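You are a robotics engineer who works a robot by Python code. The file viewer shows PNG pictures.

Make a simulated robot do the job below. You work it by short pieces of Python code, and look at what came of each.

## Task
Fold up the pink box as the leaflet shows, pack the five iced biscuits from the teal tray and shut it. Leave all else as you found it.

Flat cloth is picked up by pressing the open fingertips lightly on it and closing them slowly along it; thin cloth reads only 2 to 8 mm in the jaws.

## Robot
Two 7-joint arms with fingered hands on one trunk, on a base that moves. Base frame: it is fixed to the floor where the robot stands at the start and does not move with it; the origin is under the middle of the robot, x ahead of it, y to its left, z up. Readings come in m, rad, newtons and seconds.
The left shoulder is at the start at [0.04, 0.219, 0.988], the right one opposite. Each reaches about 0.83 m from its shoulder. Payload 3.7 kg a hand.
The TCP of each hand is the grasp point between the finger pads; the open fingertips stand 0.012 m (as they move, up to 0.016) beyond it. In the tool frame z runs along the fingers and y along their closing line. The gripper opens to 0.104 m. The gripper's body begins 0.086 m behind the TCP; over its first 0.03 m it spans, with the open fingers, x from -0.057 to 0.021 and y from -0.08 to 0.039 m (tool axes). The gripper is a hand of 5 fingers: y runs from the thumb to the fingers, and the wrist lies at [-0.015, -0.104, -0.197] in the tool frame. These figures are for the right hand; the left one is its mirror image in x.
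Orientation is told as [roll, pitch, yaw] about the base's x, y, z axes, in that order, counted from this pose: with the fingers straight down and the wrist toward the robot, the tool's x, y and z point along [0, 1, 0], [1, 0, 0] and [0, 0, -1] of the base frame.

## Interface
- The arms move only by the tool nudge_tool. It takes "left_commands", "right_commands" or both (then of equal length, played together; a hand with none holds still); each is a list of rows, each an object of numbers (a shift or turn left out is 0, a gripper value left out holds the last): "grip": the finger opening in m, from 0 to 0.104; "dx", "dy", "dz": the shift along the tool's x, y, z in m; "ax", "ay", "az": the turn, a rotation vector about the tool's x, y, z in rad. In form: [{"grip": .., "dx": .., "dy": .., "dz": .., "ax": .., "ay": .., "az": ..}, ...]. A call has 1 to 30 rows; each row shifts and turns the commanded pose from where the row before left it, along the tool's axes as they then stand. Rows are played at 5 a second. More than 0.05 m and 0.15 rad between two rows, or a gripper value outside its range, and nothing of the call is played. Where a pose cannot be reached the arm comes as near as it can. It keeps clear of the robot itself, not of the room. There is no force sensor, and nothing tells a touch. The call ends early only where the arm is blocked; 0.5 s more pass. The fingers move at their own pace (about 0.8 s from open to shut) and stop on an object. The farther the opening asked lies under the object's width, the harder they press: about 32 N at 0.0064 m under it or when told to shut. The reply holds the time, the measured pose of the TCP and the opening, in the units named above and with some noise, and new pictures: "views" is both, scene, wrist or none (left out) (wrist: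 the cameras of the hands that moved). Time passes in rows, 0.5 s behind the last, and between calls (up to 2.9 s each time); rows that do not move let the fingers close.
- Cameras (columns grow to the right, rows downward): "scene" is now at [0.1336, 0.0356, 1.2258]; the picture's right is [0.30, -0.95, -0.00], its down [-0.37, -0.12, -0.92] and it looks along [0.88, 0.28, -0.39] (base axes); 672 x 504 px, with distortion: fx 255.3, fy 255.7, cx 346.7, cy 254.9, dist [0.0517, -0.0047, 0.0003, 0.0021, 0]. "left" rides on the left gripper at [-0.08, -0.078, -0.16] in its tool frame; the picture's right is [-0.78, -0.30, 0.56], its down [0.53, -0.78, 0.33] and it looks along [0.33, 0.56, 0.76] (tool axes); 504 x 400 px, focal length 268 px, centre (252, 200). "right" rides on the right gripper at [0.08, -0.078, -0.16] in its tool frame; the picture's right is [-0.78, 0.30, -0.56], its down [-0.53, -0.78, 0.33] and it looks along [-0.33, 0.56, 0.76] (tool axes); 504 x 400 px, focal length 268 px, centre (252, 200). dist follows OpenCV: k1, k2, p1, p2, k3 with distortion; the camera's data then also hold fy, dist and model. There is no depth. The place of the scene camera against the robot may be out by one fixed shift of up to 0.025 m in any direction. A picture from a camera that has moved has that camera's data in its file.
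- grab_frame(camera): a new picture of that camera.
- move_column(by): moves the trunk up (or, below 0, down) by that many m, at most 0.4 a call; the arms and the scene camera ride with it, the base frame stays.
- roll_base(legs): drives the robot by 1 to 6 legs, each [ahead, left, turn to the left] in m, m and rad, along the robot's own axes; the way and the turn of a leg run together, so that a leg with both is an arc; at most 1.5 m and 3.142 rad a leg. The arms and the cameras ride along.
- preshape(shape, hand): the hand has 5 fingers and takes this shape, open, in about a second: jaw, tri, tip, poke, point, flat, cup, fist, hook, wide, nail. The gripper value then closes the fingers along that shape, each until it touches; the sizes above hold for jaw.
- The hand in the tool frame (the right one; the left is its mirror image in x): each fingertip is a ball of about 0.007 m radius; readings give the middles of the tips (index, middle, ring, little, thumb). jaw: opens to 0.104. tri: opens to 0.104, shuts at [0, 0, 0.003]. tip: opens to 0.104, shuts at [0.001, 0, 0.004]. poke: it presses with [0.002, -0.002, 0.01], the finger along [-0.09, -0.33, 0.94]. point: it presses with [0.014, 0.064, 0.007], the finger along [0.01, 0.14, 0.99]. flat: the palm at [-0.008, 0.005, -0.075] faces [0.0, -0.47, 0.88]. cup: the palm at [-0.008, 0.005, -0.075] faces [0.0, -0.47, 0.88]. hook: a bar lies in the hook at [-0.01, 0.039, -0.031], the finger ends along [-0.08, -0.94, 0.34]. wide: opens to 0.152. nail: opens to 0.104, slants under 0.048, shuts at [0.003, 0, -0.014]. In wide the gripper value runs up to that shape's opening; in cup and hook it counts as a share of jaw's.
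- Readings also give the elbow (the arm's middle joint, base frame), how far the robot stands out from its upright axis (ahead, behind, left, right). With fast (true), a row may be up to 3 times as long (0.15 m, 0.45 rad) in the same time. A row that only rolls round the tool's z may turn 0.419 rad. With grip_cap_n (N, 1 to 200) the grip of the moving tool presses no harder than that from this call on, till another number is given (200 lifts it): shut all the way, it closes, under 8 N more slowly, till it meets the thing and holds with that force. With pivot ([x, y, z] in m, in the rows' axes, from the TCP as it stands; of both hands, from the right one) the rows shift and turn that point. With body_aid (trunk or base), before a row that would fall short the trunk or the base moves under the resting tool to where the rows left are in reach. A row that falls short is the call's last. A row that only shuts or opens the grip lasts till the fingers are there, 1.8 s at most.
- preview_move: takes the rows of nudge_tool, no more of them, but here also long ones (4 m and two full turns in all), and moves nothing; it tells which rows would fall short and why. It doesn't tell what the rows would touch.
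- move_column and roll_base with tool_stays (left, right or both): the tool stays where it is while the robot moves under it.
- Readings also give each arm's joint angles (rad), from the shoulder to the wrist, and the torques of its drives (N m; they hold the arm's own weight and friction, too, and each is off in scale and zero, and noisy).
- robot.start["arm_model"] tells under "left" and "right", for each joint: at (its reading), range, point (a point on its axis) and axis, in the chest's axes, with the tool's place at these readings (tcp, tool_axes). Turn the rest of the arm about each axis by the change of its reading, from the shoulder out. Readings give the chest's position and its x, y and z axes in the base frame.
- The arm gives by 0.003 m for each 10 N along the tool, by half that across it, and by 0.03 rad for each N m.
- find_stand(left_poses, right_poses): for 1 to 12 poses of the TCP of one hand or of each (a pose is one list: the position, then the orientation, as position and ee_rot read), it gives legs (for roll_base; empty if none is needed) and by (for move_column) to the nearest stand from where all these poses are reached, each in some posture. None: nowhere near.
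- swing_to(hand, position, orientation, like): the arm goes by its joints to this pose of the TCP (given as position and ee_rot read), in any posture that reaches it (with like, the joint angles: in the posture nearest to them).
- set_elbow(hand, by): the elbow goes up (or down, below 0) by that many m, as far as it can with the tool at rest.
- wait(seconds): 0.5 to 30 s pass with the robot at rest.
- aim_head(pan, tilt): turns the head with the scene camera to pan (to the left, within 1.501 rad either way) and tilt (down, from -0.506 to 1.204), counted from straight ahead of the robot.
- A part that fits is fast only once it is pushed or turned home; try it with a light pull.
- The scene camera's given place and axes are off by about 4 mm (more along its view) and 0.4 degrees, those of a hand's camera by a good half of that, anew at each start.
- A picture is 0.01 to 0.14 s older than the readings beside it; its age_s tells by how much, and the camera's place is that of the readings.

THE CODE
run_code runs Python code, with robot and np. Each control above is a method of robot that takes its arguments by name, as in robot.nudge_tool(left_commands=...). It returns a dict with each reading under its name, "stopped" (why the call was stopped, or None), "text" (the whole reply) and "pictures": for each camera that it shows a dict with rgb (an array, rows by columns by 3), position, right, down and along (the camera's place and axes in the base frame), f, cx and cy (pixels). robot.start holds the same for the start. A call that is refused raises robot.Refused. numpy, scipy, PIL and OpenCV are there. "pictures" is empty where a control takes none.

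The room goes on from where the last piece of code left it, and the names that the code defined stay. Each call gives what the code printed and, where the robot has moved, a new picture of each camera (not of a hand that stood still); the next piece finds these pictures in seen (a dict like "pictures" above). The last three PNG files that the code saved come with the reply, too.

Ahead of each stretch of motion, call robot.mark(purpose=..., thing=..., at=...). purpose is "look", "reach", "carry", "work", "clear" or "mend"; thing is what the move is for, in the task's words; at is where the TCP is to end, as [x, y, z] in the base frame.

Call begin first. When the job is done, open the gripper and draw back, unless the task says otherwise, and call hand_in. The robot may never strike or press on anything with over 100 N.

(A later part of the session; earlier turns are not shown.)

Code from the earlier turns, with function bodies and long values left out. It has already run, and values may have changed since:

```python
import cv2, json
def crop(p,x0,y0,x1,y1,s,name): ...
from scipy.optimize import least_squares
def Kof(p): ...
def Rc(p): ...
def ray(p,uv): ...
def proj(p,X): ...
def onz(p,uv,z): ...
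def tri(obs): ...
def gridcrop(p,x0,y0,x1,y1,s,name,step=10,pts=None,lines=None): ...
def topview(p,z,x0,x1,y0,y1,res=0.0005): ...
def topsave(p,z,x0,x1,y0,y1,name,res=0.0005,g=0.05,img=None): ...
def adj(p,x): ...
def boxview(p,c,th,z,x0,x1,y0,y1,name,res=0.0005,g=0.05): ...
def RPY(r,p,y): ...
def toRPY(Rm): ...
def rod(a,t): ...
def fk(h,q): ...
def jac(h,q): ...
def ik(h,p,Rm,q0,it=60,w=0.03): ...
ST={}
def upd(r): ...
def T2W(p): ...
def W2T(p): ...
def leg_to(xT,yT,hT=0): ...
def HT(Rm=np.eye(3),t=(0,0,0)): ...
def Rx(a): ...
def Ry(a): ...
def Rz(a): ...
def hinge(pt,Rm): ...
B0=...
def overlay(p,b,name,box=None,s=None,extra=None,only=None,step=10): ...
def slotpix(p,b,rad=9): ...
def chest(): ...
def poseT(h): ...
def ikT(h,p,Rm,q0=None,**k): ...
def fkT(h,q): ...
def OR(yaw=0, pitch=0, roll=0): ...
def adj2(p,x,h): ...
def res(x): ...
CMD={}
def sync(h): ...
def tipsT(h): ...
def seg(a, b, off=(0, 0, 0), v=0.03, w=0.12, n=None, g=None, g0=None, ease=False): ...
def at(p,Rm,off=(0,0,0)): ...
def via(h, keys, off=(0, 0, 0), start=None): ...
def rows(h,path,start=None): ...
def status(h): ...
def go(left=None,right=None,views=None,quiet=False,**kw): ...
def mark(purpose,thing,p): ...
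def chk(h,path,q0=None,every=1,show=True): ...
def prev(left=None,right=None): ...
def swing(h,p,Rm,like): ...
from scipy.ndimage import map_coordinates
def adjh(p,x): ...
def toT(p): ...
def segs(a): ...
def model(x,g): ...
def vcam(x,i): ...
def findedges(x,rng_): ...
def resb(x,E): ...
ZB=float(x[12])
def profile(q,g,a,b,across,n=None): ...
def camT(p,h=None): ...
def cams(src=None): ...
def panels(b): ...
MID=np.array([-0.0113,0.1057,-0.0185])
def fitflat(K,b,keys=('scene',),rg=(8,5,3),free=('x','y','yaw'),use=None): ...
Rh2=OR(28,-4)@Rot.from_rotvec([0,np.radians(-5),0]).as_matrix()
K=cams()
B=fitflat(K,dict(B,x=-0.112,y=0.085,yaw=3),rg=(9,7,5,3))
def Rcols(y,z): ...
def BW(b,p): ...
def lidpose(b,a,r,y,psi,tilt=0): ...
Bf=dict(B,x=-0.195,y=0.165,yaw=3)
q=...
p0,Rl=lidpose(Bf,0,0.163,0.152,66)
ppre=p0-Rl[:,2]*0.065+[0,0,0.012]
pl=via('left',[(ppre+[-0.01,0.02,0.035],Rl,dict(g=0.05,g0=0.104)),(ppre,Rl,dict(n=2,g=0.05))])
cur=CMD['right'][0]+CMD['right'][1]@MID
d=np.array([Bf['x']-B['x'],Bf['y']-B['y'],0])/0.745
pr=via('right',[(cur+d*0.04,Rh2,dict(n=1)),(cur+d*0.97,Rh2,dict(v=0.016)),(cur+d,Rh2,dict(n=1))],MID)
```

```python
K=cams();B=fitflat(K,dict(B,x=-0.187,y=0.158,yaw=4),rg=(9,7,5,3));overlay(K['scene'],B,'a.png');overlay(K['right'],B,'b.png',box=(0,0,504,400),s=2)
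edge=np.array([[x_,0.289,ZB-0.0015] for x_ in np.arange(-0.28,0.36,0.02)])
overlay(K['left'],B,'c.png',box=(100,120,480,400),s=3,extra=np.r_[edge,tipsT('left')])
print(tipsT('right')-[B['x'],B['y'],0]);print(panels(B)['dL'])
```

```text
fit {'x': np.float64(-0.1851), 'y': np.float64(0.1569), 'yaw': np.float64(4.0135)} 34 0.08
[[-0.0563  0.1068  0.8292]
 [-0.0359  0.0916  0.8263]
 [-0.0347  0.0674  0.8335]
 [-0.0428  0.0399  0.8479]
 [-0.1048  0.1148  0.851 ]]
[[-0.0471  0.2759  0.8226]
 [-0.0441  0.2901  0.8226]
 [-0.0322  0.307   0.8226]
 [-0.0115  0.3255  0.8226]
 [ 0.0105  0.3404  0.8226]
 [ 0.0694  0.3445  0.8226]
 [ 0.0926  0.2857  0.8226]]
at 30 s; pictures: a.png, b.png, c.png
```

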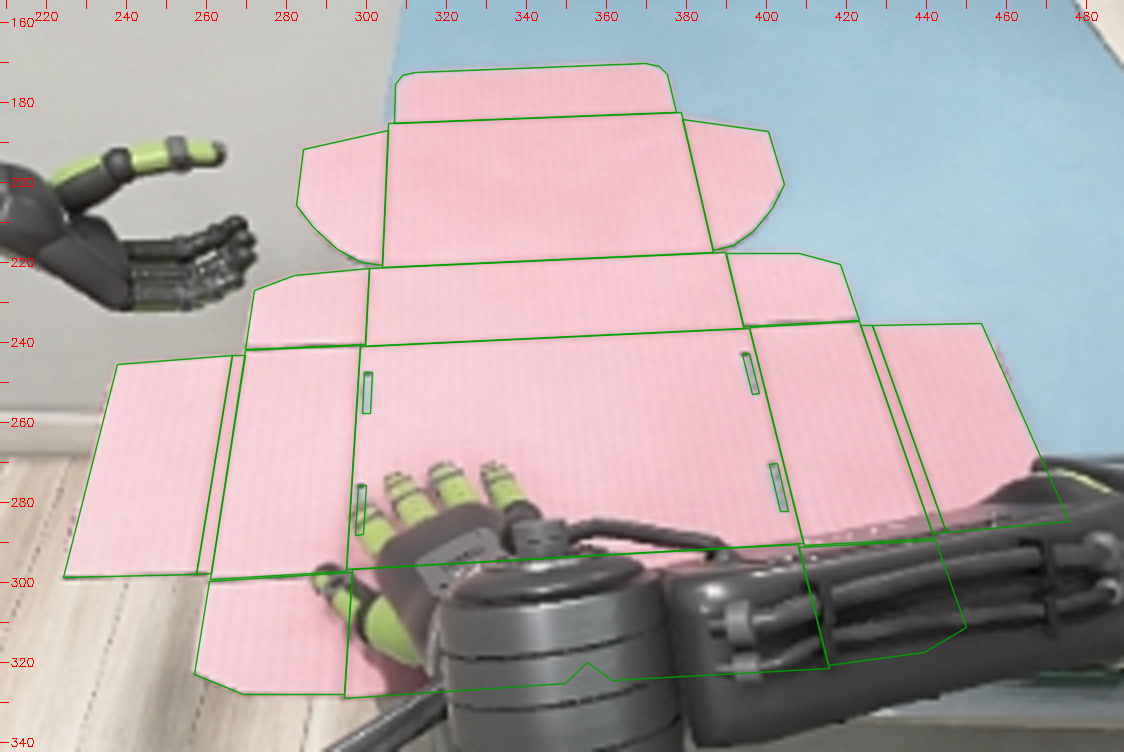

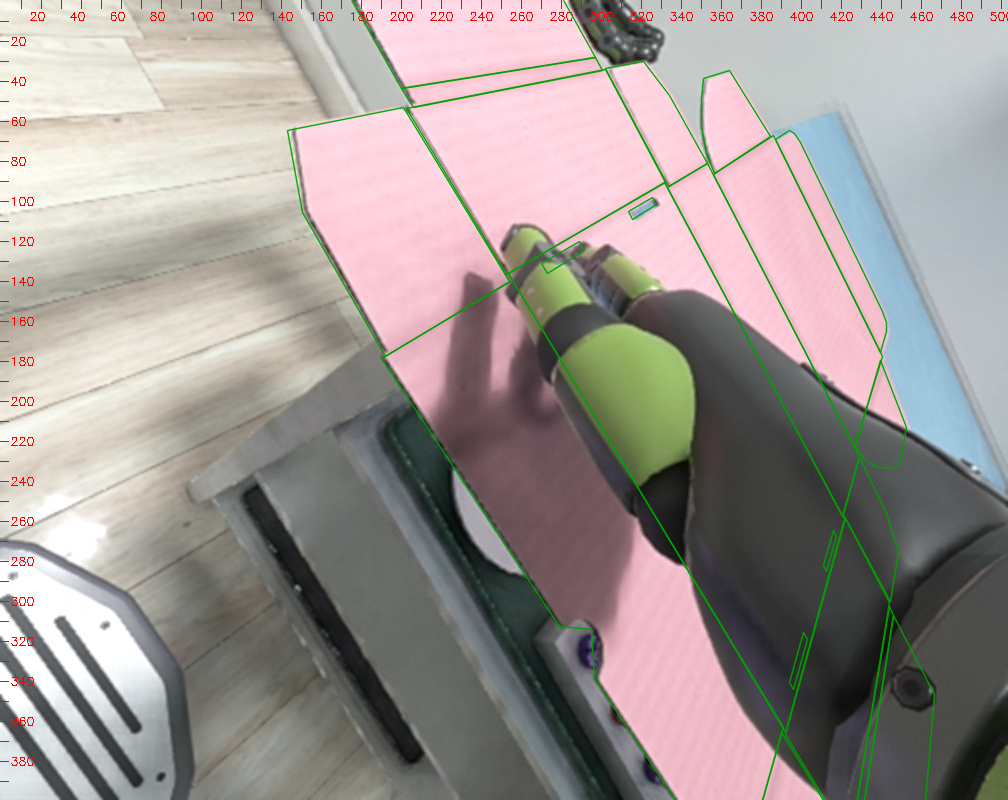

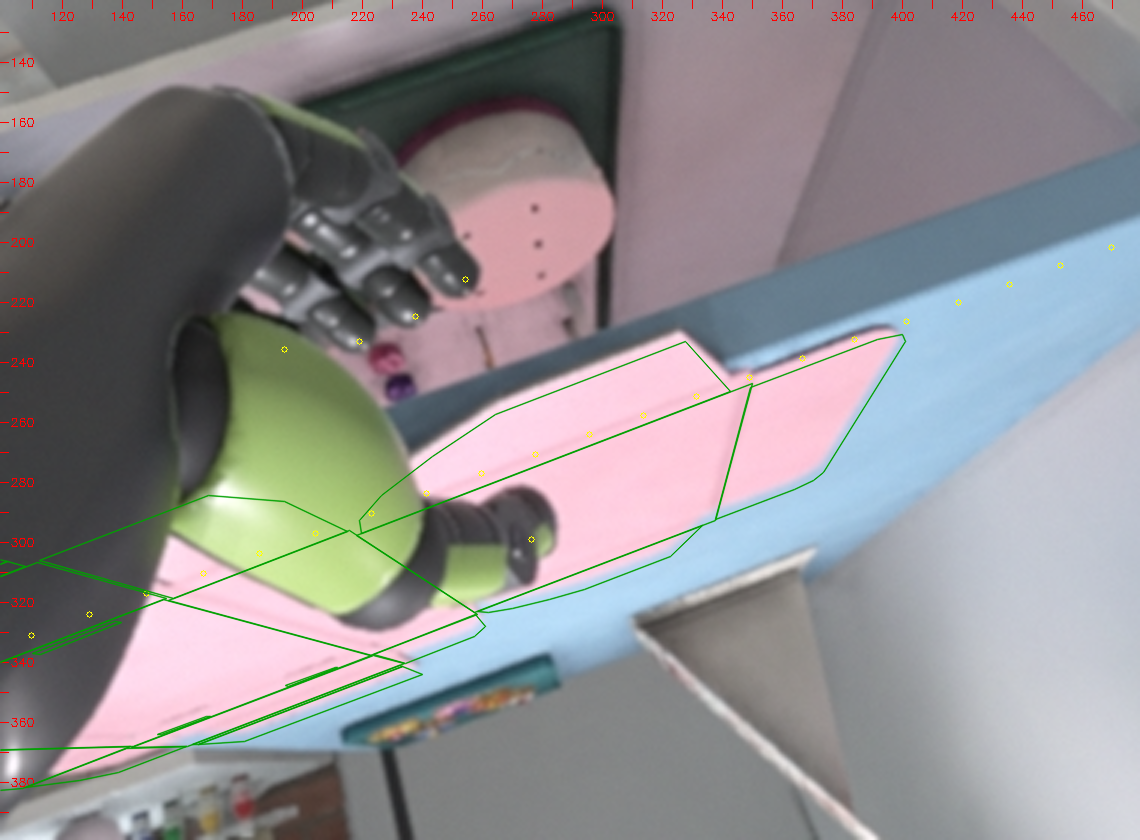

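```python
def lp(b,a,r,y,psi,dn=0.0):
    p,Rm=lidpose(b,a,r,y,psi);return p-Rm[:,1]*dn,Rm
def arcpath(h,keys,fn,step=5,start=None,g=None):
    # keys: rows of parameters, the first is the angle; linear in between, one row per step degrees
    keys=np.array(keys,float);o=[]
    for a,b in zip(keys[:-1],keys[1:]):
        n=int(np.ceil(abs(b[0]-a[0])/step-1e-6)) or 1
        for i in range(1,n+1):
            r=fn(*(a+(b-a)*i/n));o.append((r[0],r[1],r[2] if len(r)>2 else g))
    return o
p0,Rl=lp(B,0,0.158,0.150,64,dn=0.002)
print(p0,p0+np.array(ST['left_fingertips'])@Rl.T)
pl=via('left',[(p0,Rl,dict(v=0.02,g=0.026,g0=0.05))])
fn=lambda a,r,y,psi,dn:lp(B,a,r,y,psi,dn)
pl2=arcpath('left',[(0,.158,.150,64,.002),(4,.158,.150,64,.009),(14,.155,.146,66,.011),(40,.14,.122,80,.011)],fn,step=4,g=0.026)
chk('left',pl+pl2,every=3)
mark('work','pink box: back wall and lid',pl2[-1][0])
go(left=pl+pl2,views='both')
```

```text
[0.0382 0.323  0.8246] [[ 0.0456  0.3224  0.7919]
 [ 0.0306  0.3135  0.7926]
 [ 0.0147  0.3104  0.7931]
 [-0.0045  0.3128  0.7897]
 [ 0.0396  0.3193  0.8572]]
0 [0.015 0.371 0.832] [ 0.86  0.52 -0.56  0.83  1.62 -1.17  1.85] err 0.000 0.00 mg 0.79 [-0.38  0.52  0.96]
3 [0.038 0.323 0.825] [ 0.9   0.41 -0.58  0.77  1.55 -1.08  1.91] err 0.000 0.00 mg 0.74 [-0.37  0.49  0.96]
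6 [0.032 0.32  0.862] [ 0.81  0.47 -0.53  0.99  1.53 -1.    1.87] err 0.000 0.00 mg 0.87 [-0.39  0.51  0.94]
9 [0.017 0.311 0.888] [ 0.75  0.49 -0.48  1.12  1.54 -0.97  1.73] err 0.000 0.00 mg 0.89 [-0.4   0.52  0.93]
12 [-0.003  0.299  0.91 ] [ 0.7   0.51 -0.43  1.24  1.54 -0.95  1.56] err 0.000 0.00 mg 0.91 [-0.41  0.52  0.93]
14 [-0.018  0.291  0.921] [ 0.66  0.52 -0.41  1.32  1.54 -0.94  1.45] err 0.000 0.00 mg 0.92 [-0.42  0.52  0.92]
t 33.3 chest z 1.1315
left p [-0.0196  0.2925  0.9221] err [-2.0976  1.4578  1.0666] rot [ 0.1 -0.3 -0.2] grip 0.0249 
  q [0.682, 0.569, -0.487, 1.332, 1.604, -0.885, 1.459] tq [13.75, 4.8, 4.75, 4.43, 1.14, -0.05, 0.23] 
  tips [[-0.0058, 0.0196, 0.0033], [0.0111, 0.0191, 0.0038], [0.0278, 0.0206, 0.0012], [0.0427, 0.0228, -0.0126], [0.0003, -0.0214, 0.0029]]
at 33 s; pictures: scene, left
```

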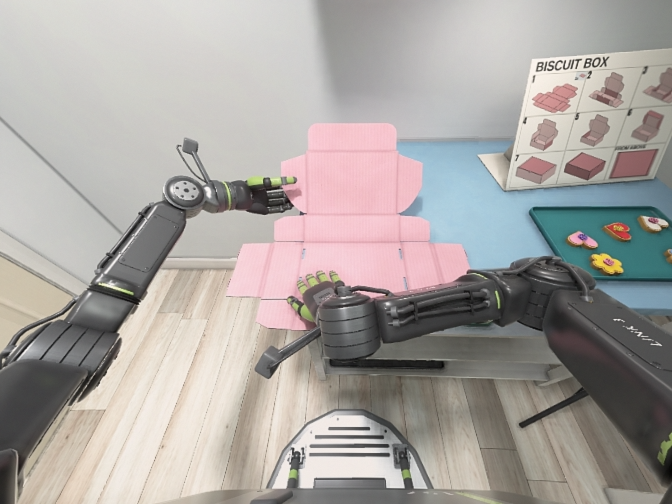

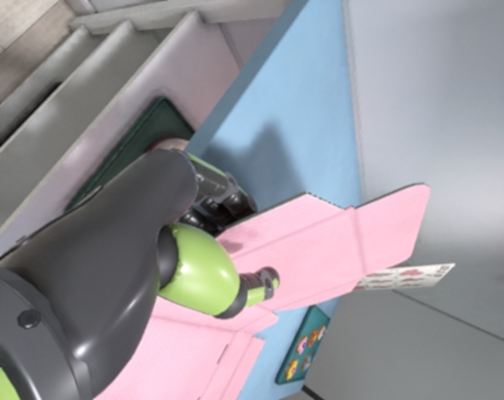

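```python
from matplotlib.path import Path as MPath
```

```text
Traceback (most recent call last):
  File "code34", line 2, in <module>
    from matplotlib.path import Path as MPath
ModuleNotFoundError: No module named 'matplotlib'
at 33 s; pictures: none, as the robot has not moved
```

```python
def pinkness(im):
    im=im.astype(np.float32);R_,G_,B_=im[...,0],im[...,1],im[...,2]
    return (R_-G_)/(R_+10)*255+np.minimum(0,(B_-G_+2))*1.5
def samples(b,sp=0.011):
    o=panels(b);FR=panels.FR;S_=[]
    for k,(Mx,pts) in FR.items():
        if k.startswith('slot'):continue
        cen=pts.mean(0)
        for a,c_ in zip(pts,np.roll(pts,-1,0)):
            Ln=np.linalg.norm(c_-a);n=int(max(1,round(Ln/sp)));t=(c_-a)/Ln;nn=np.array([t[1],-t[0]])
            if nn@(a-cen)<0:nn=-nn
            for i in range(n):S_.append((k,a+(c_-a)*(i+.5)/n,t,nn))
    return S_
SMP=samples(B0);SK=np.array([s_[0] for s_ in SMP]);SP=np.array([[*s_[1],0,1] for s_ in SMP]);STt=np.array([[*s_[2],0,0] for s_ in SMP]);SN=np.array([[*s_[3],0,0] for s_ in SMP])
def sworld(b,arr=SP):
    panels(b);o=np.zeros((len(SP),3))
    for k,(Mx,pts) in panels.FR.items():
        m=SK==k;o[m]=(arr[m]@Mx.T)[:,:3]
    return o
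def fitbox(K,b,free,keys=('scene',),rg=(8,5,3),pts=(),prior=None,verbose=True,skip=()):
    b=dict(b);v=np.array([b[k] for k in free],float);v0=v.copy();mk=lambda v:dict(b,**dict(zip(free,map(float,v))))
    sc=np.array([0.002 if k in'xyz' else 1.5 for k in free]);pk={k:cv2.GaussianBlur(pinkness(K[k]['rgb']),(0,0),0.6) for k in keys}
    for r_ in rg:
        bb=mk(v);Pw=sworld(bb);Tw=sworld(bb,STt);Nw=sworld(bb,SN);o=panels(bb);E={}
        for k in keys:
            q=K[k];Hh,Ww=q['rgb'].shape[:2];M=np.zeros((Hh*2,Ww*2),np.uint8)
            for n_,poly in o.items():
                if not n_.startswith('slot') and((poly-q['position'])@q['along']).min()>0.02:cv2.fillPoly(M,[np.round((proj(q,poly)*2+.5)*8).astype(np.int32)],1,shift=3)
            uv=proj(q,Pw);tg=proj(q,Pw+.002*Tw)-uv;nn=np.c_[-tg[:,1],tg[:,0]];nn/=np.linalg.norm(nn,axis=1,keepdims=True)+1e-9
            nn*=np.sign(((proj(q,Pw+.002*Nw)-uv)*nn).sum(1))[:,None];e=[];rr=r_*(1 if k=='scene' else 1.8)
            for j in range(len(Pw)):
                if SK[j] in skip or(Pw[j]-q['position'])@q['along']<0.03 or not(rr+2<uv[j,0]<Ww-rr-2 and rr+2<uv[j,1]<Hh-rr-2):continue
                if any(M[int((uv[j,1]+t*nn[j,1])*2+1),int((uv[j,0]+t*nn[j,0])*2+1)] for t in(1.5,rr*.6,rr)):continue
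                ts=np.arange(-rr,rr+.01,.25);pp=uv[j]+ts[:,None]*nn[j];pv=map_coordinates(pk[k],[pp[:,1],pp[:,0]],order=1)
                out=q['rgb'][int(round(pp[-1,1])),int(round(pp[-1,0]))].astype(int)
                if pv.max()<18 or pv[-1]>8 or out[2]<95:continue
                lev=(pv.max()+max(pv[-1],-pv.max()))/2;kk=np.where(pv>lev)[0][-1]
                e.append((j,uv[j]+(ts[kk]+.25*(pv[kk]-lev)/(pv[kk]-pv[kk+1]))*nn[j],nn[j]))
            if e:E[k]=[np.array(z_) for z_ in zip(*e)]
        def f(v):
            Pw=sworld(mk(v));o_=[((proj(K[k],Pw[E[k][0]])-E[k][1])*E[k][2]).sum(1)*(1 if k=='scene' else 0.4) for k in E]
            for k,pn,xy,uv_ in pts:o_.append((proj(K[k],(panels.FR[pn][0]@[*xy,0,1])[:3])[0]-uv_)*(3 if k=='scene' else 1.5))
            return np.concatenate(o_+[(v-v0)/sc*0.05])
        s=least_squares(f,v,loss='soft_l1',f_scale=0.7,x_scale=sc,max_nfev=15);v=s.x
    sd=np.sqrt(np.diag(np.linalg.inv(s.jac.T@s.jac)))*0.6
    if verbose:print('fit',{k:(round(float(a),4 if k in'xyz' else 1),round(float(c_),4 if k in'xyz' else 1)) for k,a,c_ in zip(free,v,sd)},{k:len(E[k][0]) for k in E},s.fun.std().round(2))
    return mk(v)
K=cams();B=fitbox(K,dict(B,yaw=0,x=-0.187,y=0.155,B=33,lid=5),['x','y','yaw','B','lid','tuck','dL','dR'],rg=(10,7,5,3))
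overlay(K['scene'],B,'a.png');overlay(K['left'],B,'c.png',box=(100,120,480,400),s=3,extra=tipsT('left'))
```

```text
fit {'x': (-0.1951, 0.0003), 'y': (0.1528, 0.0003), 'yaw': (0.1, 0.1), 'B': (39.9, 1.9), 'lid': (2.9, 2.9), 'tuck': (-4.9, 2.3), 'dL': (0.2, 2.8), 'dR': (-3.0, 2.2)} {'scene': 136} 0.47
at 33 s; pictures: a.png, c.png
```

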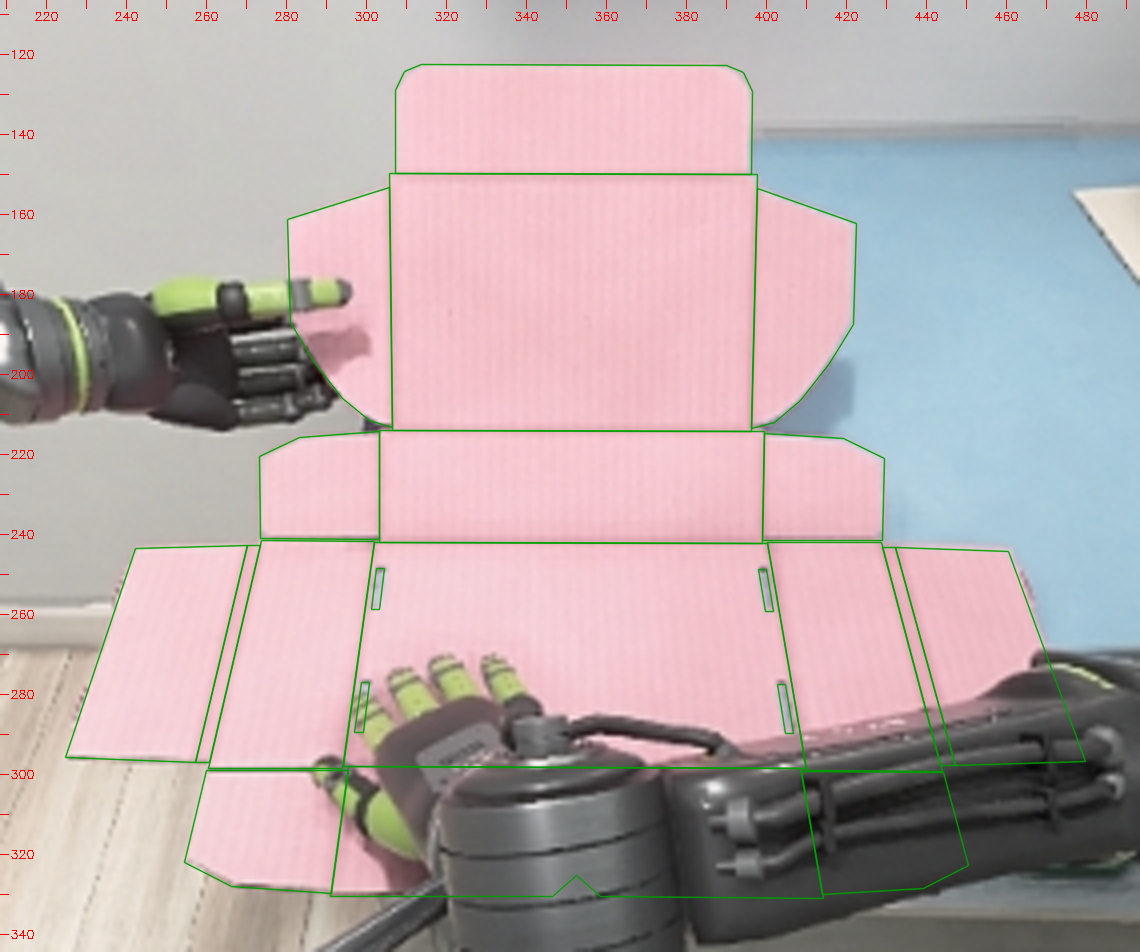

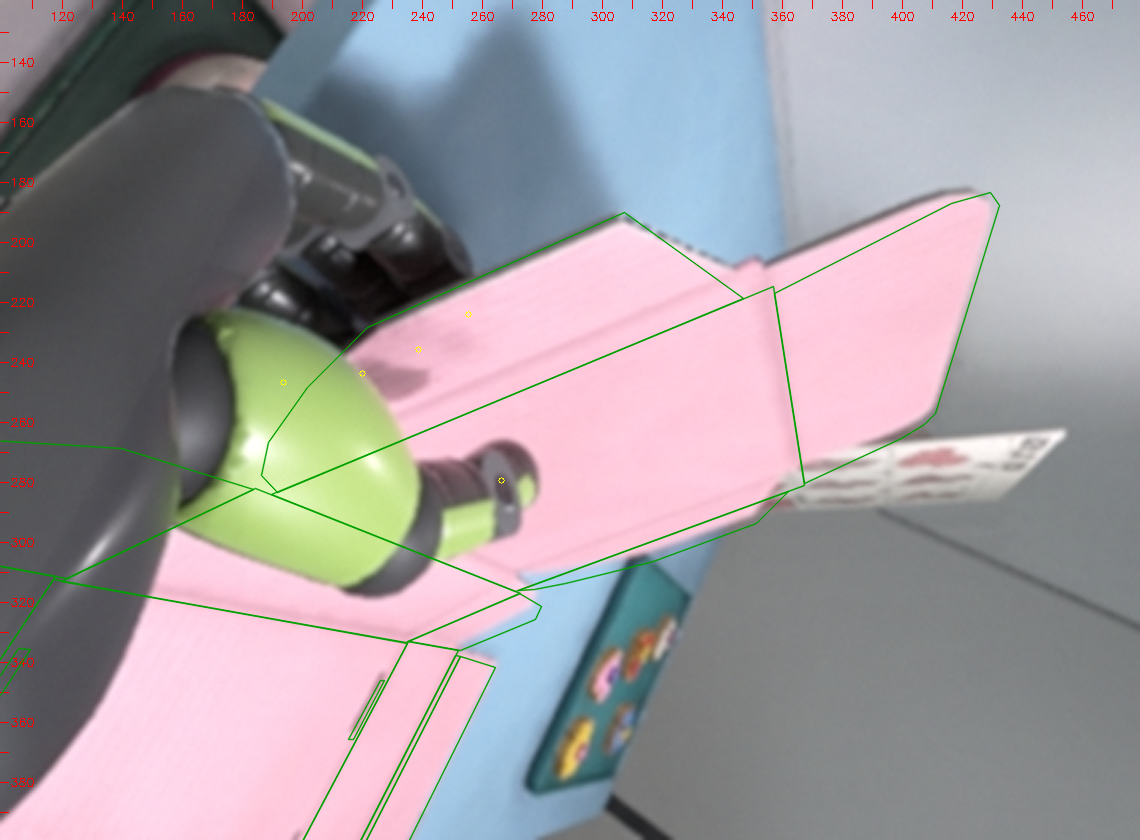

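```python
fn=lambda a,r,y,psi,dn:lp(B,a,r,y,psi,dn)
pl=arcpath('left',[(40,.14,.139,76,.011),(60,.135,.136,84,.011),(90,.13,.122,95,.011),(115,.13,.12,104,.011)],fn,step=5,g=0.026)
chk('left',pl,every=3)
mark('work','pink box: back wall and lid',pl[-1][0])
go(left=pl,views='both')
```

```text
0 [-0.029  0.291  0.929] [ 0.64  0.55 -0.43  1.33  1.67 -0.89  1.31] err 0.000 0.00 mg 0.95 [-0.43  0.53  0.92]
3 [-0.061  0.289  0.945] [ 0.53  0.56 -0.33  1.47  1.67 -0.87  1.06] err 0.000 0.00 mg 0.96 [-0.45  0.54  0.91]
6 [-0.095  0.282  0.953] [ 0.41  0.54 -0.24  1.62  1.66 -0.84  0.81] err 0.000 0.00 mg 0.90 [-0.48  0.53  0.89]
9 [-0.13   0.275  0.953] [ 0.28  0.5  -0.15  1.75  1.66 -0.8   0.53] err 0.000 0.00 mg 0.77 [-0.51  0.52  0.87]
12 [-0.163  0.274  0.945] [ 0.14  0.44 -0.05  1.85  1.69 -0.8   0.19] err 0.000 0.00 mg 0.66 [-0.55  0.51  0.85]
14 [-0.184  0.273  0.936] [ 0.04  0.37  0.02  1.9   1.73 -0.81 -0.07] err 0.000 0.00 mg 0.62 [-0.57  0.49  0.84]
t 36.8 chest z 1.129
left p [-0.1842  0.2734  0.9385] err [-0.3122  0.5821  2.7121] rot [-0.   0.2  0.3] grip 0.0258 
  q [0.047, 0.489, -0.07, 1.916, 1.817, -0.688, -0.079] tq [6.85, 6.35, 2.68, 4.21, 0.76, -0.08, 0.4] 
  tips [[-0.0058, 0.0196, 0.0033], [0.0108, 0.0194, 0.0028], [0.0276, 0.0208, -0.0004], [0.0427, 0.0228, -0.0126], [0.0003, -0.0214, 0.0029]]
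at 37 s; pictures: scene, left
```

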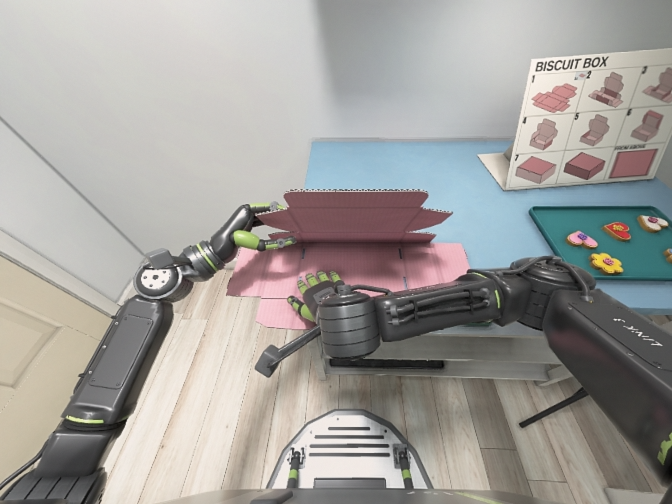

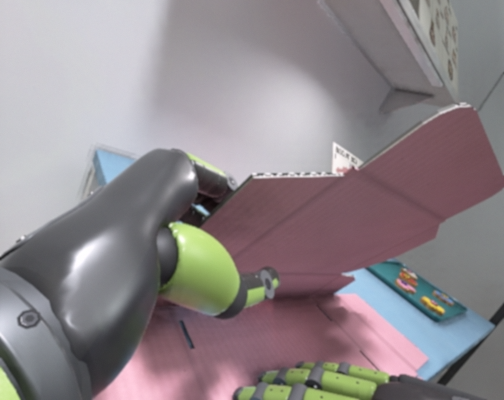

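```python
K=cams();B=fitbox(K,dict(B,B=108,lid=8,tuck=0,dL=5,dR=0),['x','y','yaw','B','lid','tuck','dL','dR'],rg=(10,7,5,3))
overlay(K['scene'],B,'a.png');overlay(K['left'],B,'c.png',box=(100,80,504,400),s=3,extra=tipsT('left'))
```

```text
fit {'x': (-0.1941, 0.0004), 'y': (0.1527, 0.0003), 'yaw': (0.4, 0.1), 'B': (113.2, 0.6), 'lid': (4.2, 0.9), 'tuck': (1.3, 0.7), 'dL': (3.3, 1.0), 'dR': (0.0, 0.7)} {'scene': 101} 0.5
at 37 s; pictures: a.png, c.png
```

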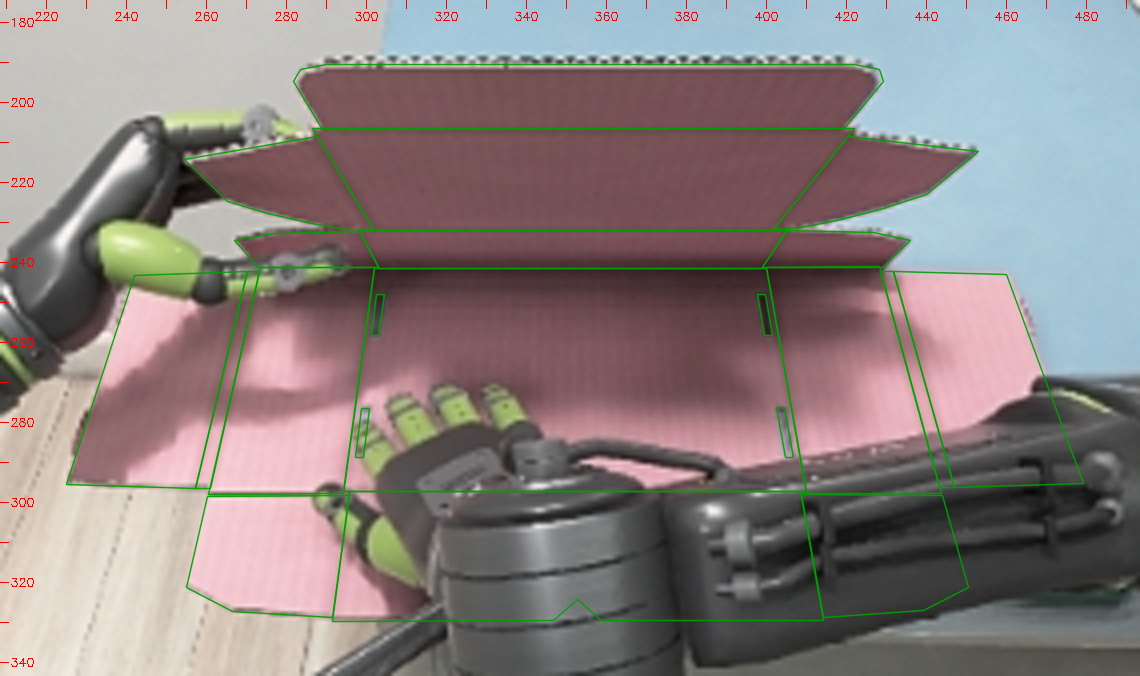

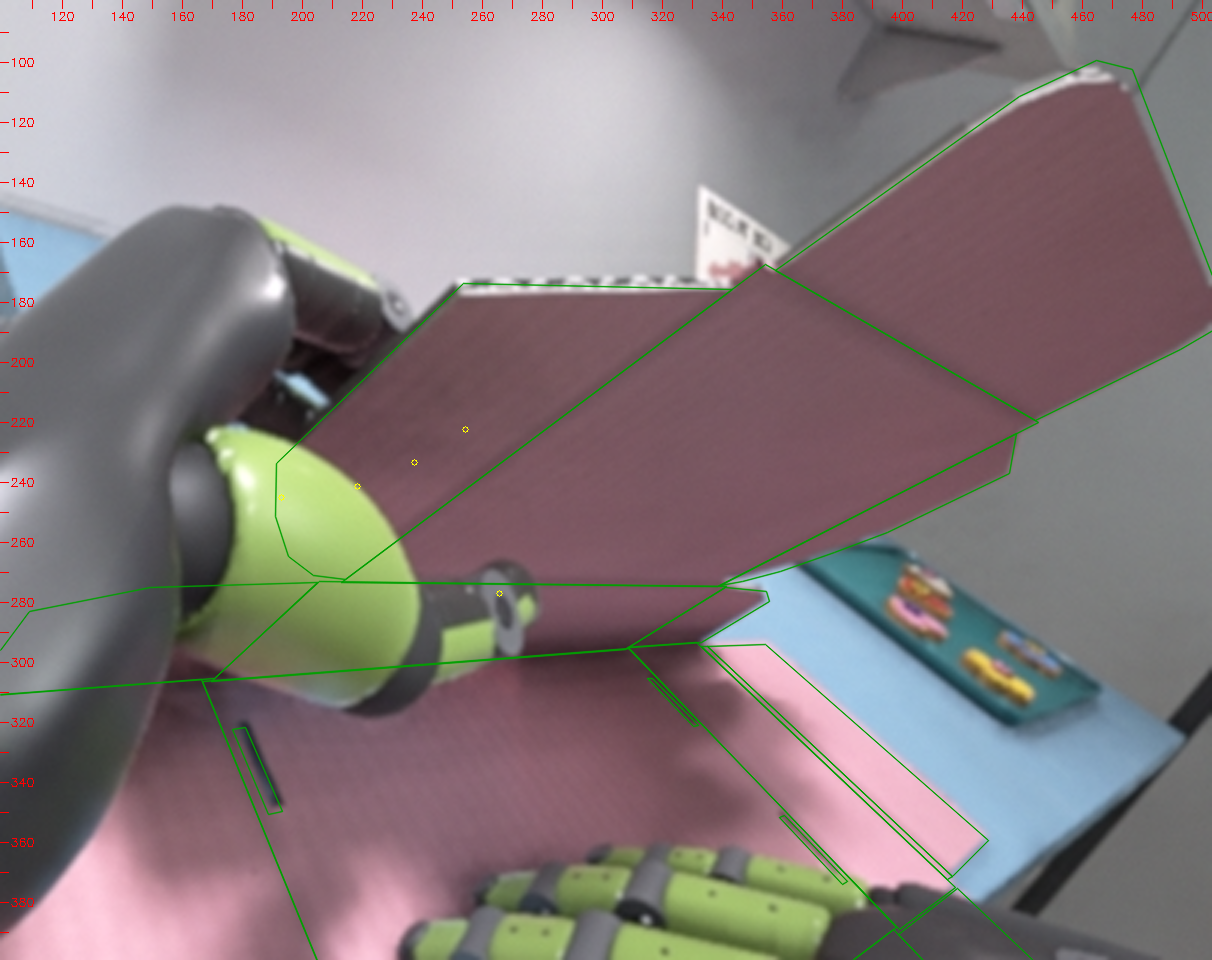

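```python
p,Rm=lp(B,97,.13,.128,97,0)
pl=seg(CMD['left'],(p,Rm),n=4,g=0.09,g0=0.026)
mark('clear','pink box: back wall and lid',p)
go(left=pl,views='both')
```

```text
t 38.2 chest z 1.129
left p [-0.1352  0.2816  0.9539] err [-0.7634  0.4412  2.2524] rot [-0.1  0.3 -0.2] grip 0.0929 
  q [0.265, 0.576, -0.19, 1.763, 1.78, -0.717, 0.36] tq [8.97, 7.22, 4.2, 4.48, 0.57, 0.5, 0.3] 
  tips [[-0.006, 0.0621, 0.0004], [0.0117, 0.0519, 0.0045], [0.0275, 0.053, -0.0003], [0.0424, 0.0518, -0.0154], [-0.0002, -0.0533, 0.0028]]
at 38 s; pictures: scene, left
```

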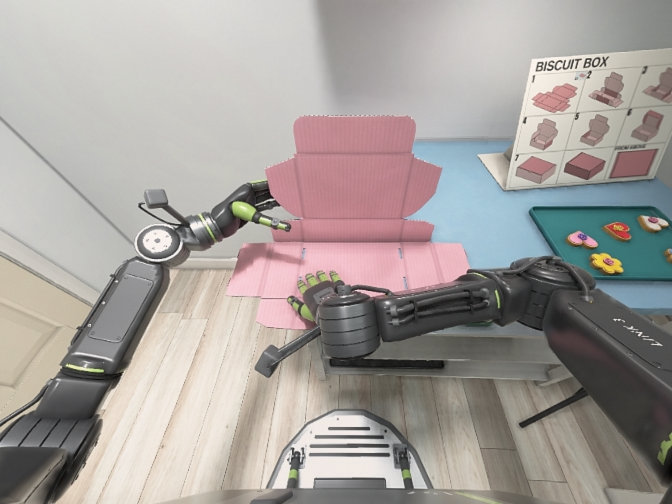

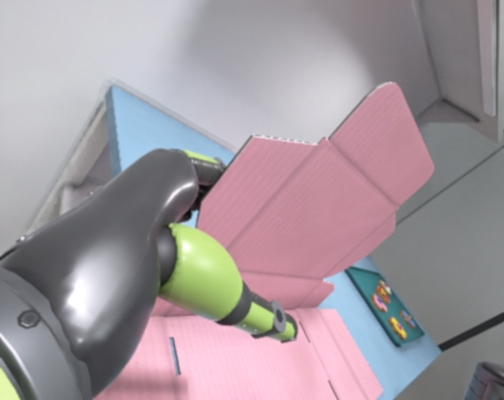

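```python
K=cams();B=fitbox(K,dict(B,B=78,lid=0,tuck=0,dL=0,dR=0),['x','y','yaw','B','lid','tuck','dL','dR'],keys=('scene','left'),rg=(10,7,5,3))
overlay(K['scene'],B,'a.png');overlay(K['left'],B,'c.png',box=(100,60,504,400),s=3,extra=tipsT('left'))
def local(b,pn,X):
    panels(b);Mx=np.linalg.inv(panels.FR[pn][0]);X=np.array(X).reshape(-1,3);return X@Mx[:3,:3].T+Mx[:3,3]
print(local(B,'dL',tipsT('left')))
```

```text
fit {'x': (-0.1946, 0.0003), 'y': (0.1524, 0.0002), 'yaw': (0.3, 0.1), 'B': (80.5, 0.7), 'lid': (3.3, 0.9), 'tuck': (1.4, 1.0), 'dL': (5.1, 0.9), 'dR': (0.8, 0.8)} {'scene': 131, 'left': 82} 0.51
[[ 0.2249  0.1253 -0.0266]
 [ 0.205   0.1239 -0.0205]
 [ 0.1905  0.1301 -0.0255]
 [ 0.1776  0.1467 -0.0287]
 [ 0.1933  0.1336  0.0843]]
at 38 s; pictures: a.png, c.png
```

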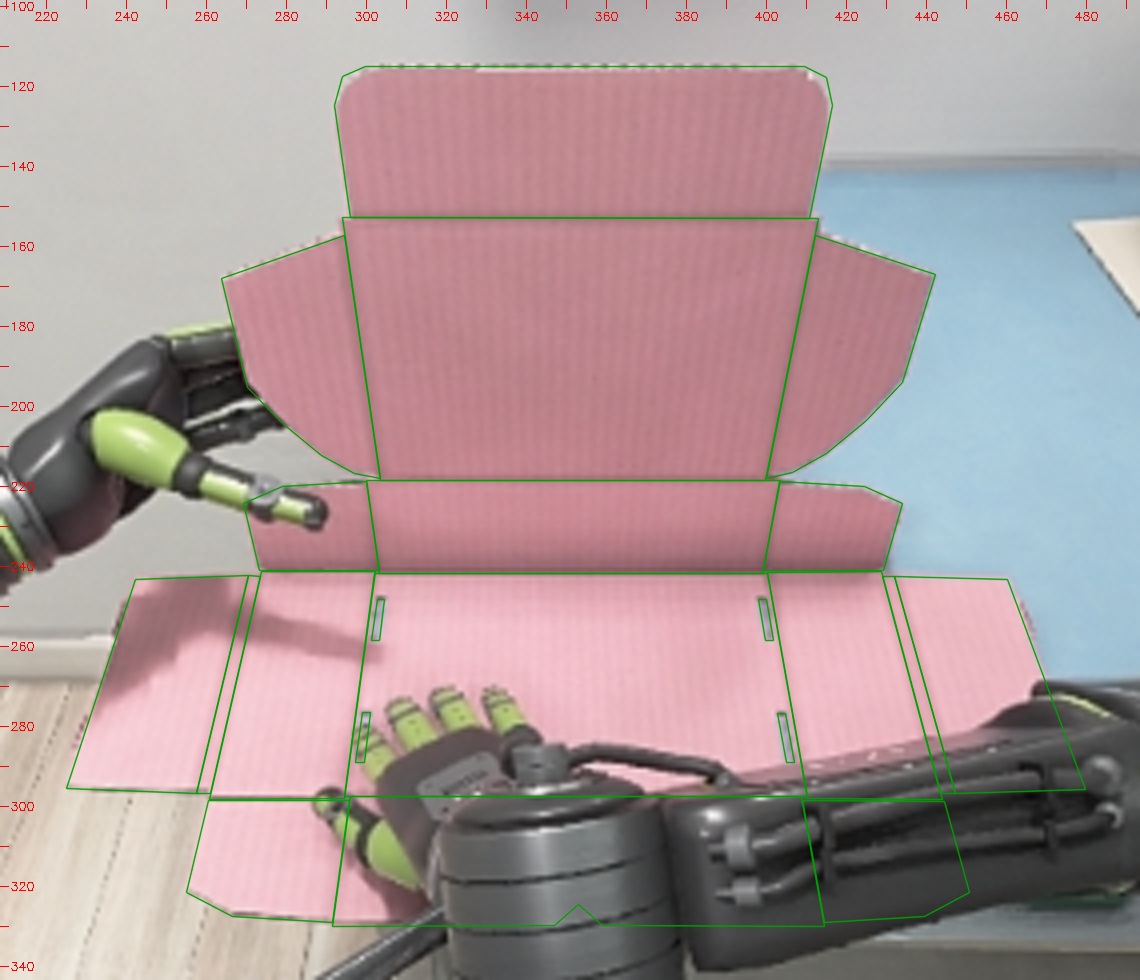

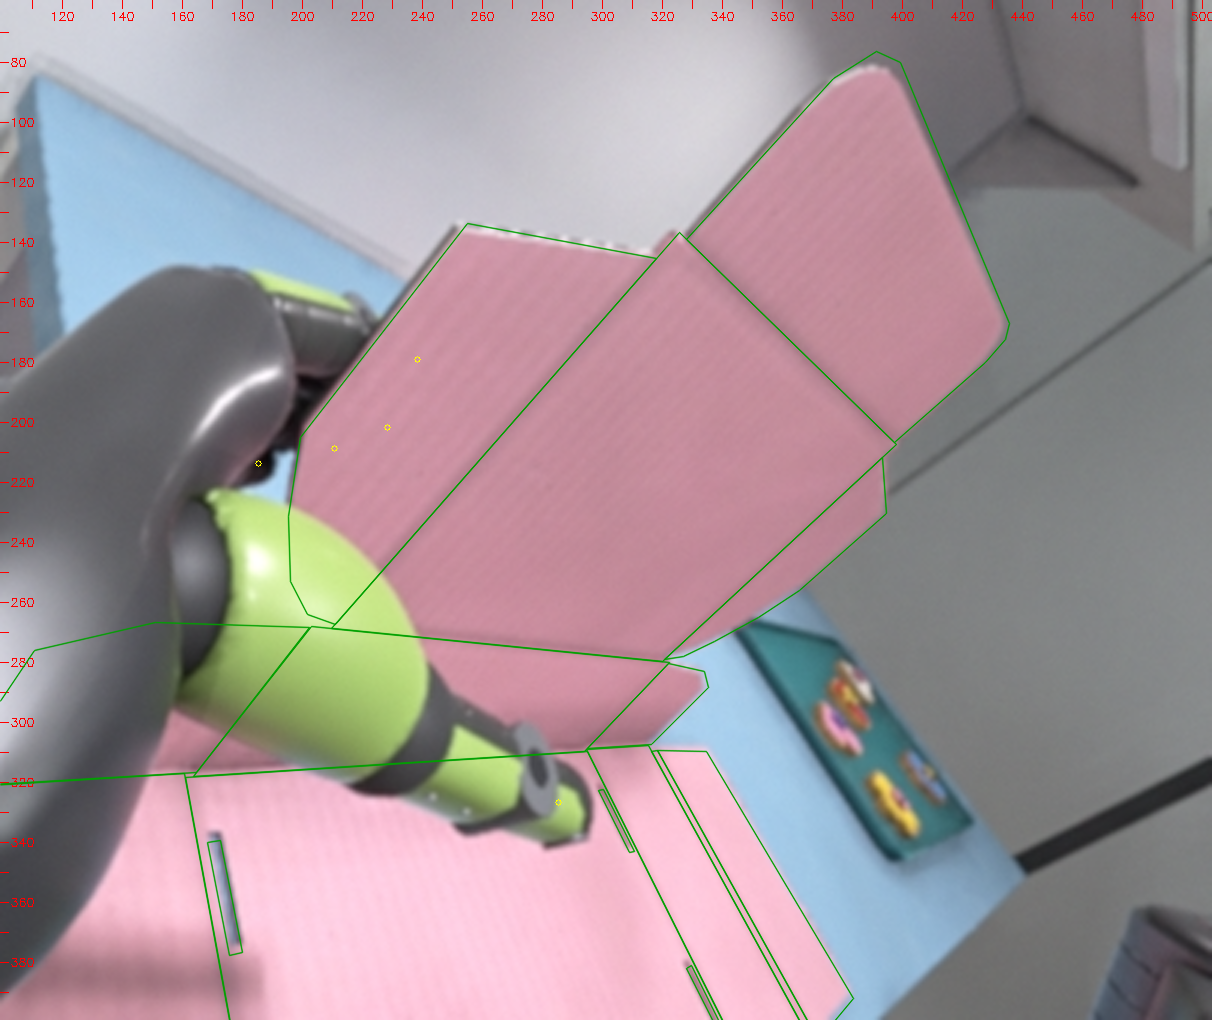

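```python
def fn(a,r,y,psi,dn,g):
    p,Rm=lp(B,a,r,y,psi,dn);return p,Rm,g
pl=arcpath('left',[(97,.13,.128,97,0,.09),(112,.13,.122,104,.011,.026),(129,.13,.12,110,.011,.026)],fn,step=4.5)
pl+=[pl[-1]]*2
pl+=arcpath('left',[(129,.13,.12,110,.011,.026),(112,.13,.128,104,.004,.06),(92,.13,.14,96,0,.1)],fn,step=6)
chk('left',pl,every=4)
mark('work','pink box: back wall and lid',pl[8][0])
go(left=pl,views='both')
```

```text
0 [-0.146  0.279  0.95 ] [ 0.22  0.55 -0.16  1.79  1.76 -0.72  0.27] err 0.000 0.00 mg 0.72 [-0.53  0.54  0.87]
4 [-0.186  0.274  0.934] [ 0.03  0.43 -0.02  1.92  1.75 -0.74 -0.1 ] err 0.000 0.00 mg 0.60 [-0.58  0.5   0.84]
8 [-0.209  0.272  0.917] [-0.08  0.27  0.09  1.94  1.81 -0.84 -0.48] err 0.000 0.00 mg 0.57 [-0.61  0.46  0.82]
12 [-0.171  0.281  0.942] [ 0.1   0.38  0.02  1.88  1.67 -0.84  0.04] err 0.000 0.00 mg 0.64 [-0.56  0.49  0.84]
16 [-0.124  0.293  0.953] [ 0.29  0.43 -0.04  1.7   1.62 -0.92  0.47] err 0.000 0.00 mg 0.81 [-0.51  0.51  0.86]
t 42.5 chest z 1.129
left p [-0.1252  0.2951  0.9552] err [-1.6565  2.212   2.6625] rot [ 0.1  0.3 -0.2] grip 0.0971 
  q [0.311, 0.607, -0.206, 1.717, 1.787, -0.75, 0.452] tq [9.3, 7.59, 4.36, 4.09, 0.58, 0.45, 0.29] 
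  tips [[-0.0058, 0.0576, 0.0034], [0.0109, 0.0563, 0.0034], [0.0275, 0.0571, 0.0014], [0.0434, 0.0563, -0.0194], [0.0001, -0.0571, 0.0022]]
at 43 s; pictures: scene, left
```

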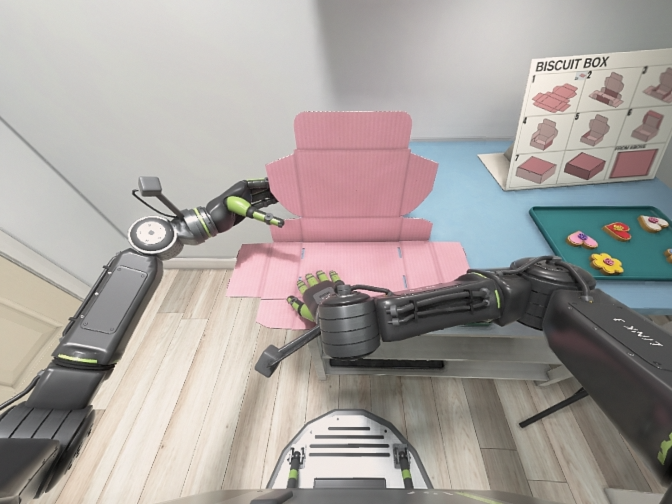

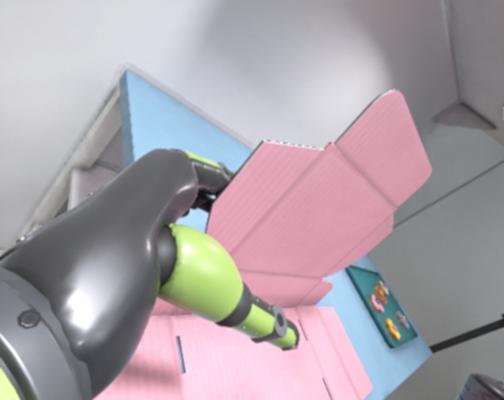

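```python
K=cams();B=fitbox(K,dict(B,B=88),['x','y','yaw','B','lid','tuck','dL','dR'],keys=('scene','left'),rg=(12,8,5,3))
overlay(K['scene'],B,'a.png');print(local(B,'dL',tipsT('left')))
```

```text
fit {'x': (-0.1935, 0.0003), 'y': (0.1534, 0.0002), 'yaw': (1.0, 0.1), 'B': (75.3, 0.8), 'lid': (3.2, 1.1), 'tuck': (1.9, 1.1), 'dL': (5.9, 1.3), 'dR': (1.2, 0.9)} {'scene': 131, 'left': 81} 0.53
[[ 0.2238  0.1334 -0.0218]
 [ 0.2073  0.1349 -0.0246]
 [ 0.1916  0.1382 -0.0295]
 [ 0.1783  0.1601 -0.0345]
 [ 0.1919  0.1484  0.0875]]
at 43 s; pictures: a.png
```

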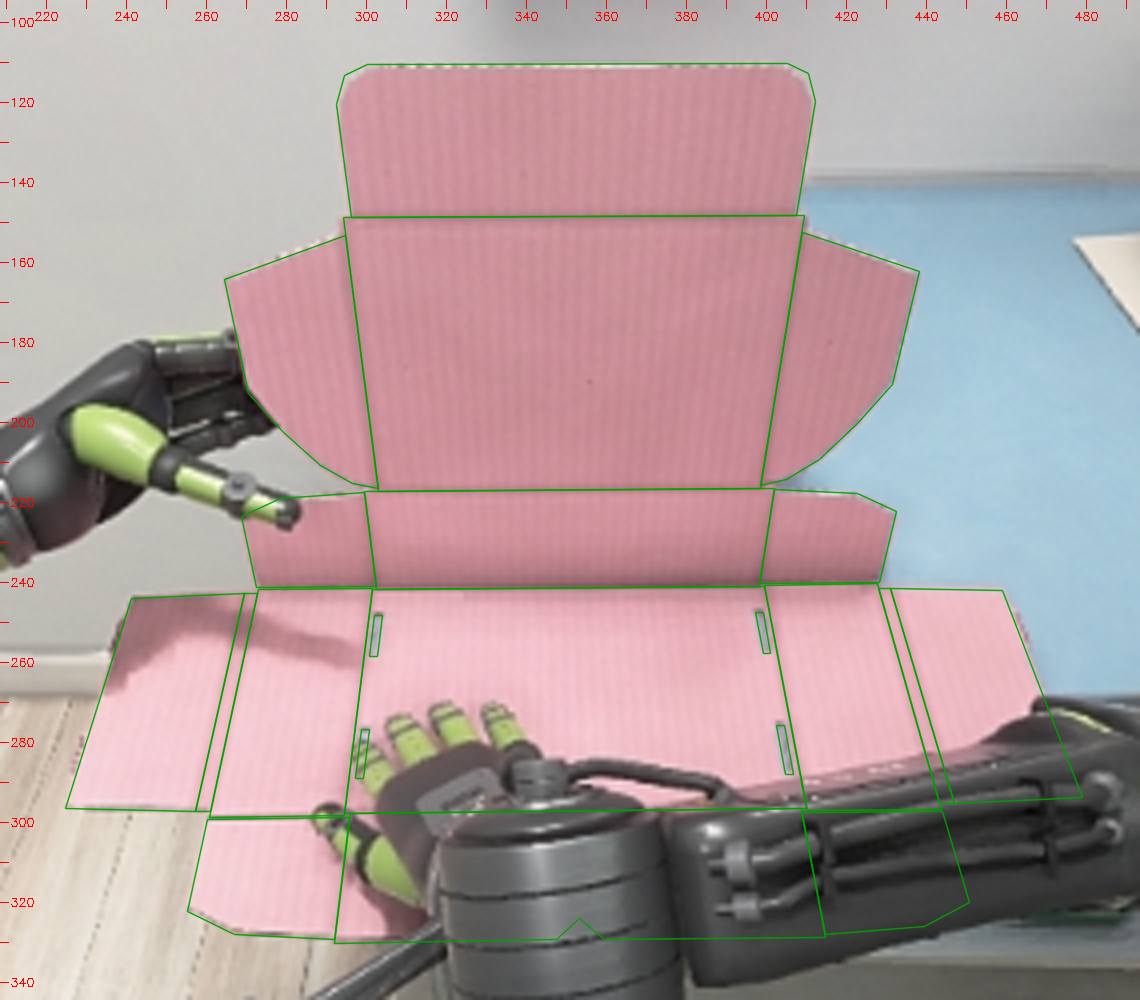

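```python
pl=arcpath('left',[(92,.13,.14,96,0,.1),(70,.135,.14,88,0,.1)],fn,step=5.5)
mark('clear','pink box: back wall and lid',pl[-1][0])
go(left=pl,views='both')
```

```text
t 43.9 chest z 1.1294
left p [-0.0763  0.2957  0.9506] err [-2.7829  0.0823  1.1249] rot [ 0.   0.1 -0.1] grip 0.0981 
  q [0.501, 0.625, -0.354, 1.539, 1.756, -0.785, 0.876] tq [11.21, 7.17, 4.73, 3.9, 0.53, 0.6, 0.38] 
  tips [[-0.0062, 0.0567, 0.0034], [0.0109, 0.0563, 0.0034], [0.0275, 0.057, 0.001], [0.0434, 0.0563, -0.0194], [0.0001, -0.0571, 0.0022]]
at 44 s; pictures: scene, left
```

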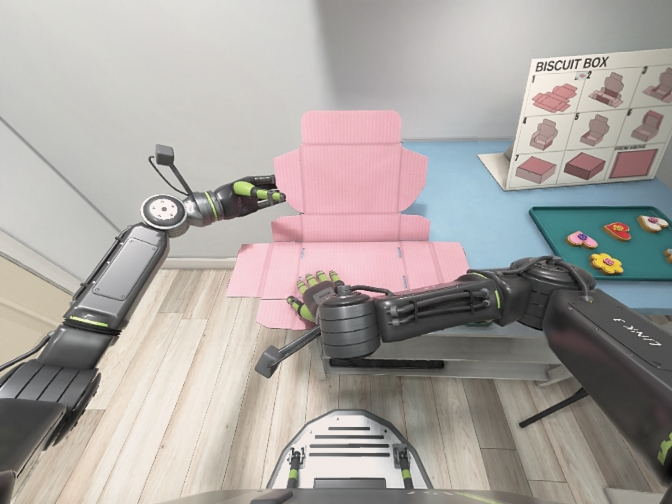

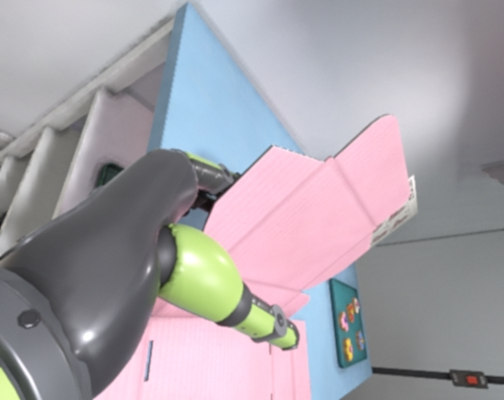

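```python
K=cams();B=fitbox(K,dict(B,B=60),['x','y','yaw','B','lid','tuck','dL','dR'],keys=('scene','left'),rg=(12,8,5,3))
overlay(K['scene'],B,'a.png');print(local(B,'dL',tipsT('left')))
```

```text
fit {'x': (-0.1925, 0.0003), 'y': (0.1536, 0.0003), 'yaw': (1.1, 0.1), 'B': (55.0, 1.0), 'lid': (2.4, 1.5), 'tuck': (0.6, 1.4), 'dL': (0.5, 1.0), 'dR': (1.3, 1.2)} {'scene': 135, 'left': 83} 0.47
[[ 0.2256  0.1363 -0.018 ]
 [ 0.2088  0.1357 -0.0214]
 [ 0.1927  0.1375 -0.0257]
 [ 0.1764  0.1574 -0.0289]
 [ 0.1947  0.1386  0.0916]]
at 44 s; pictures: a.png
```

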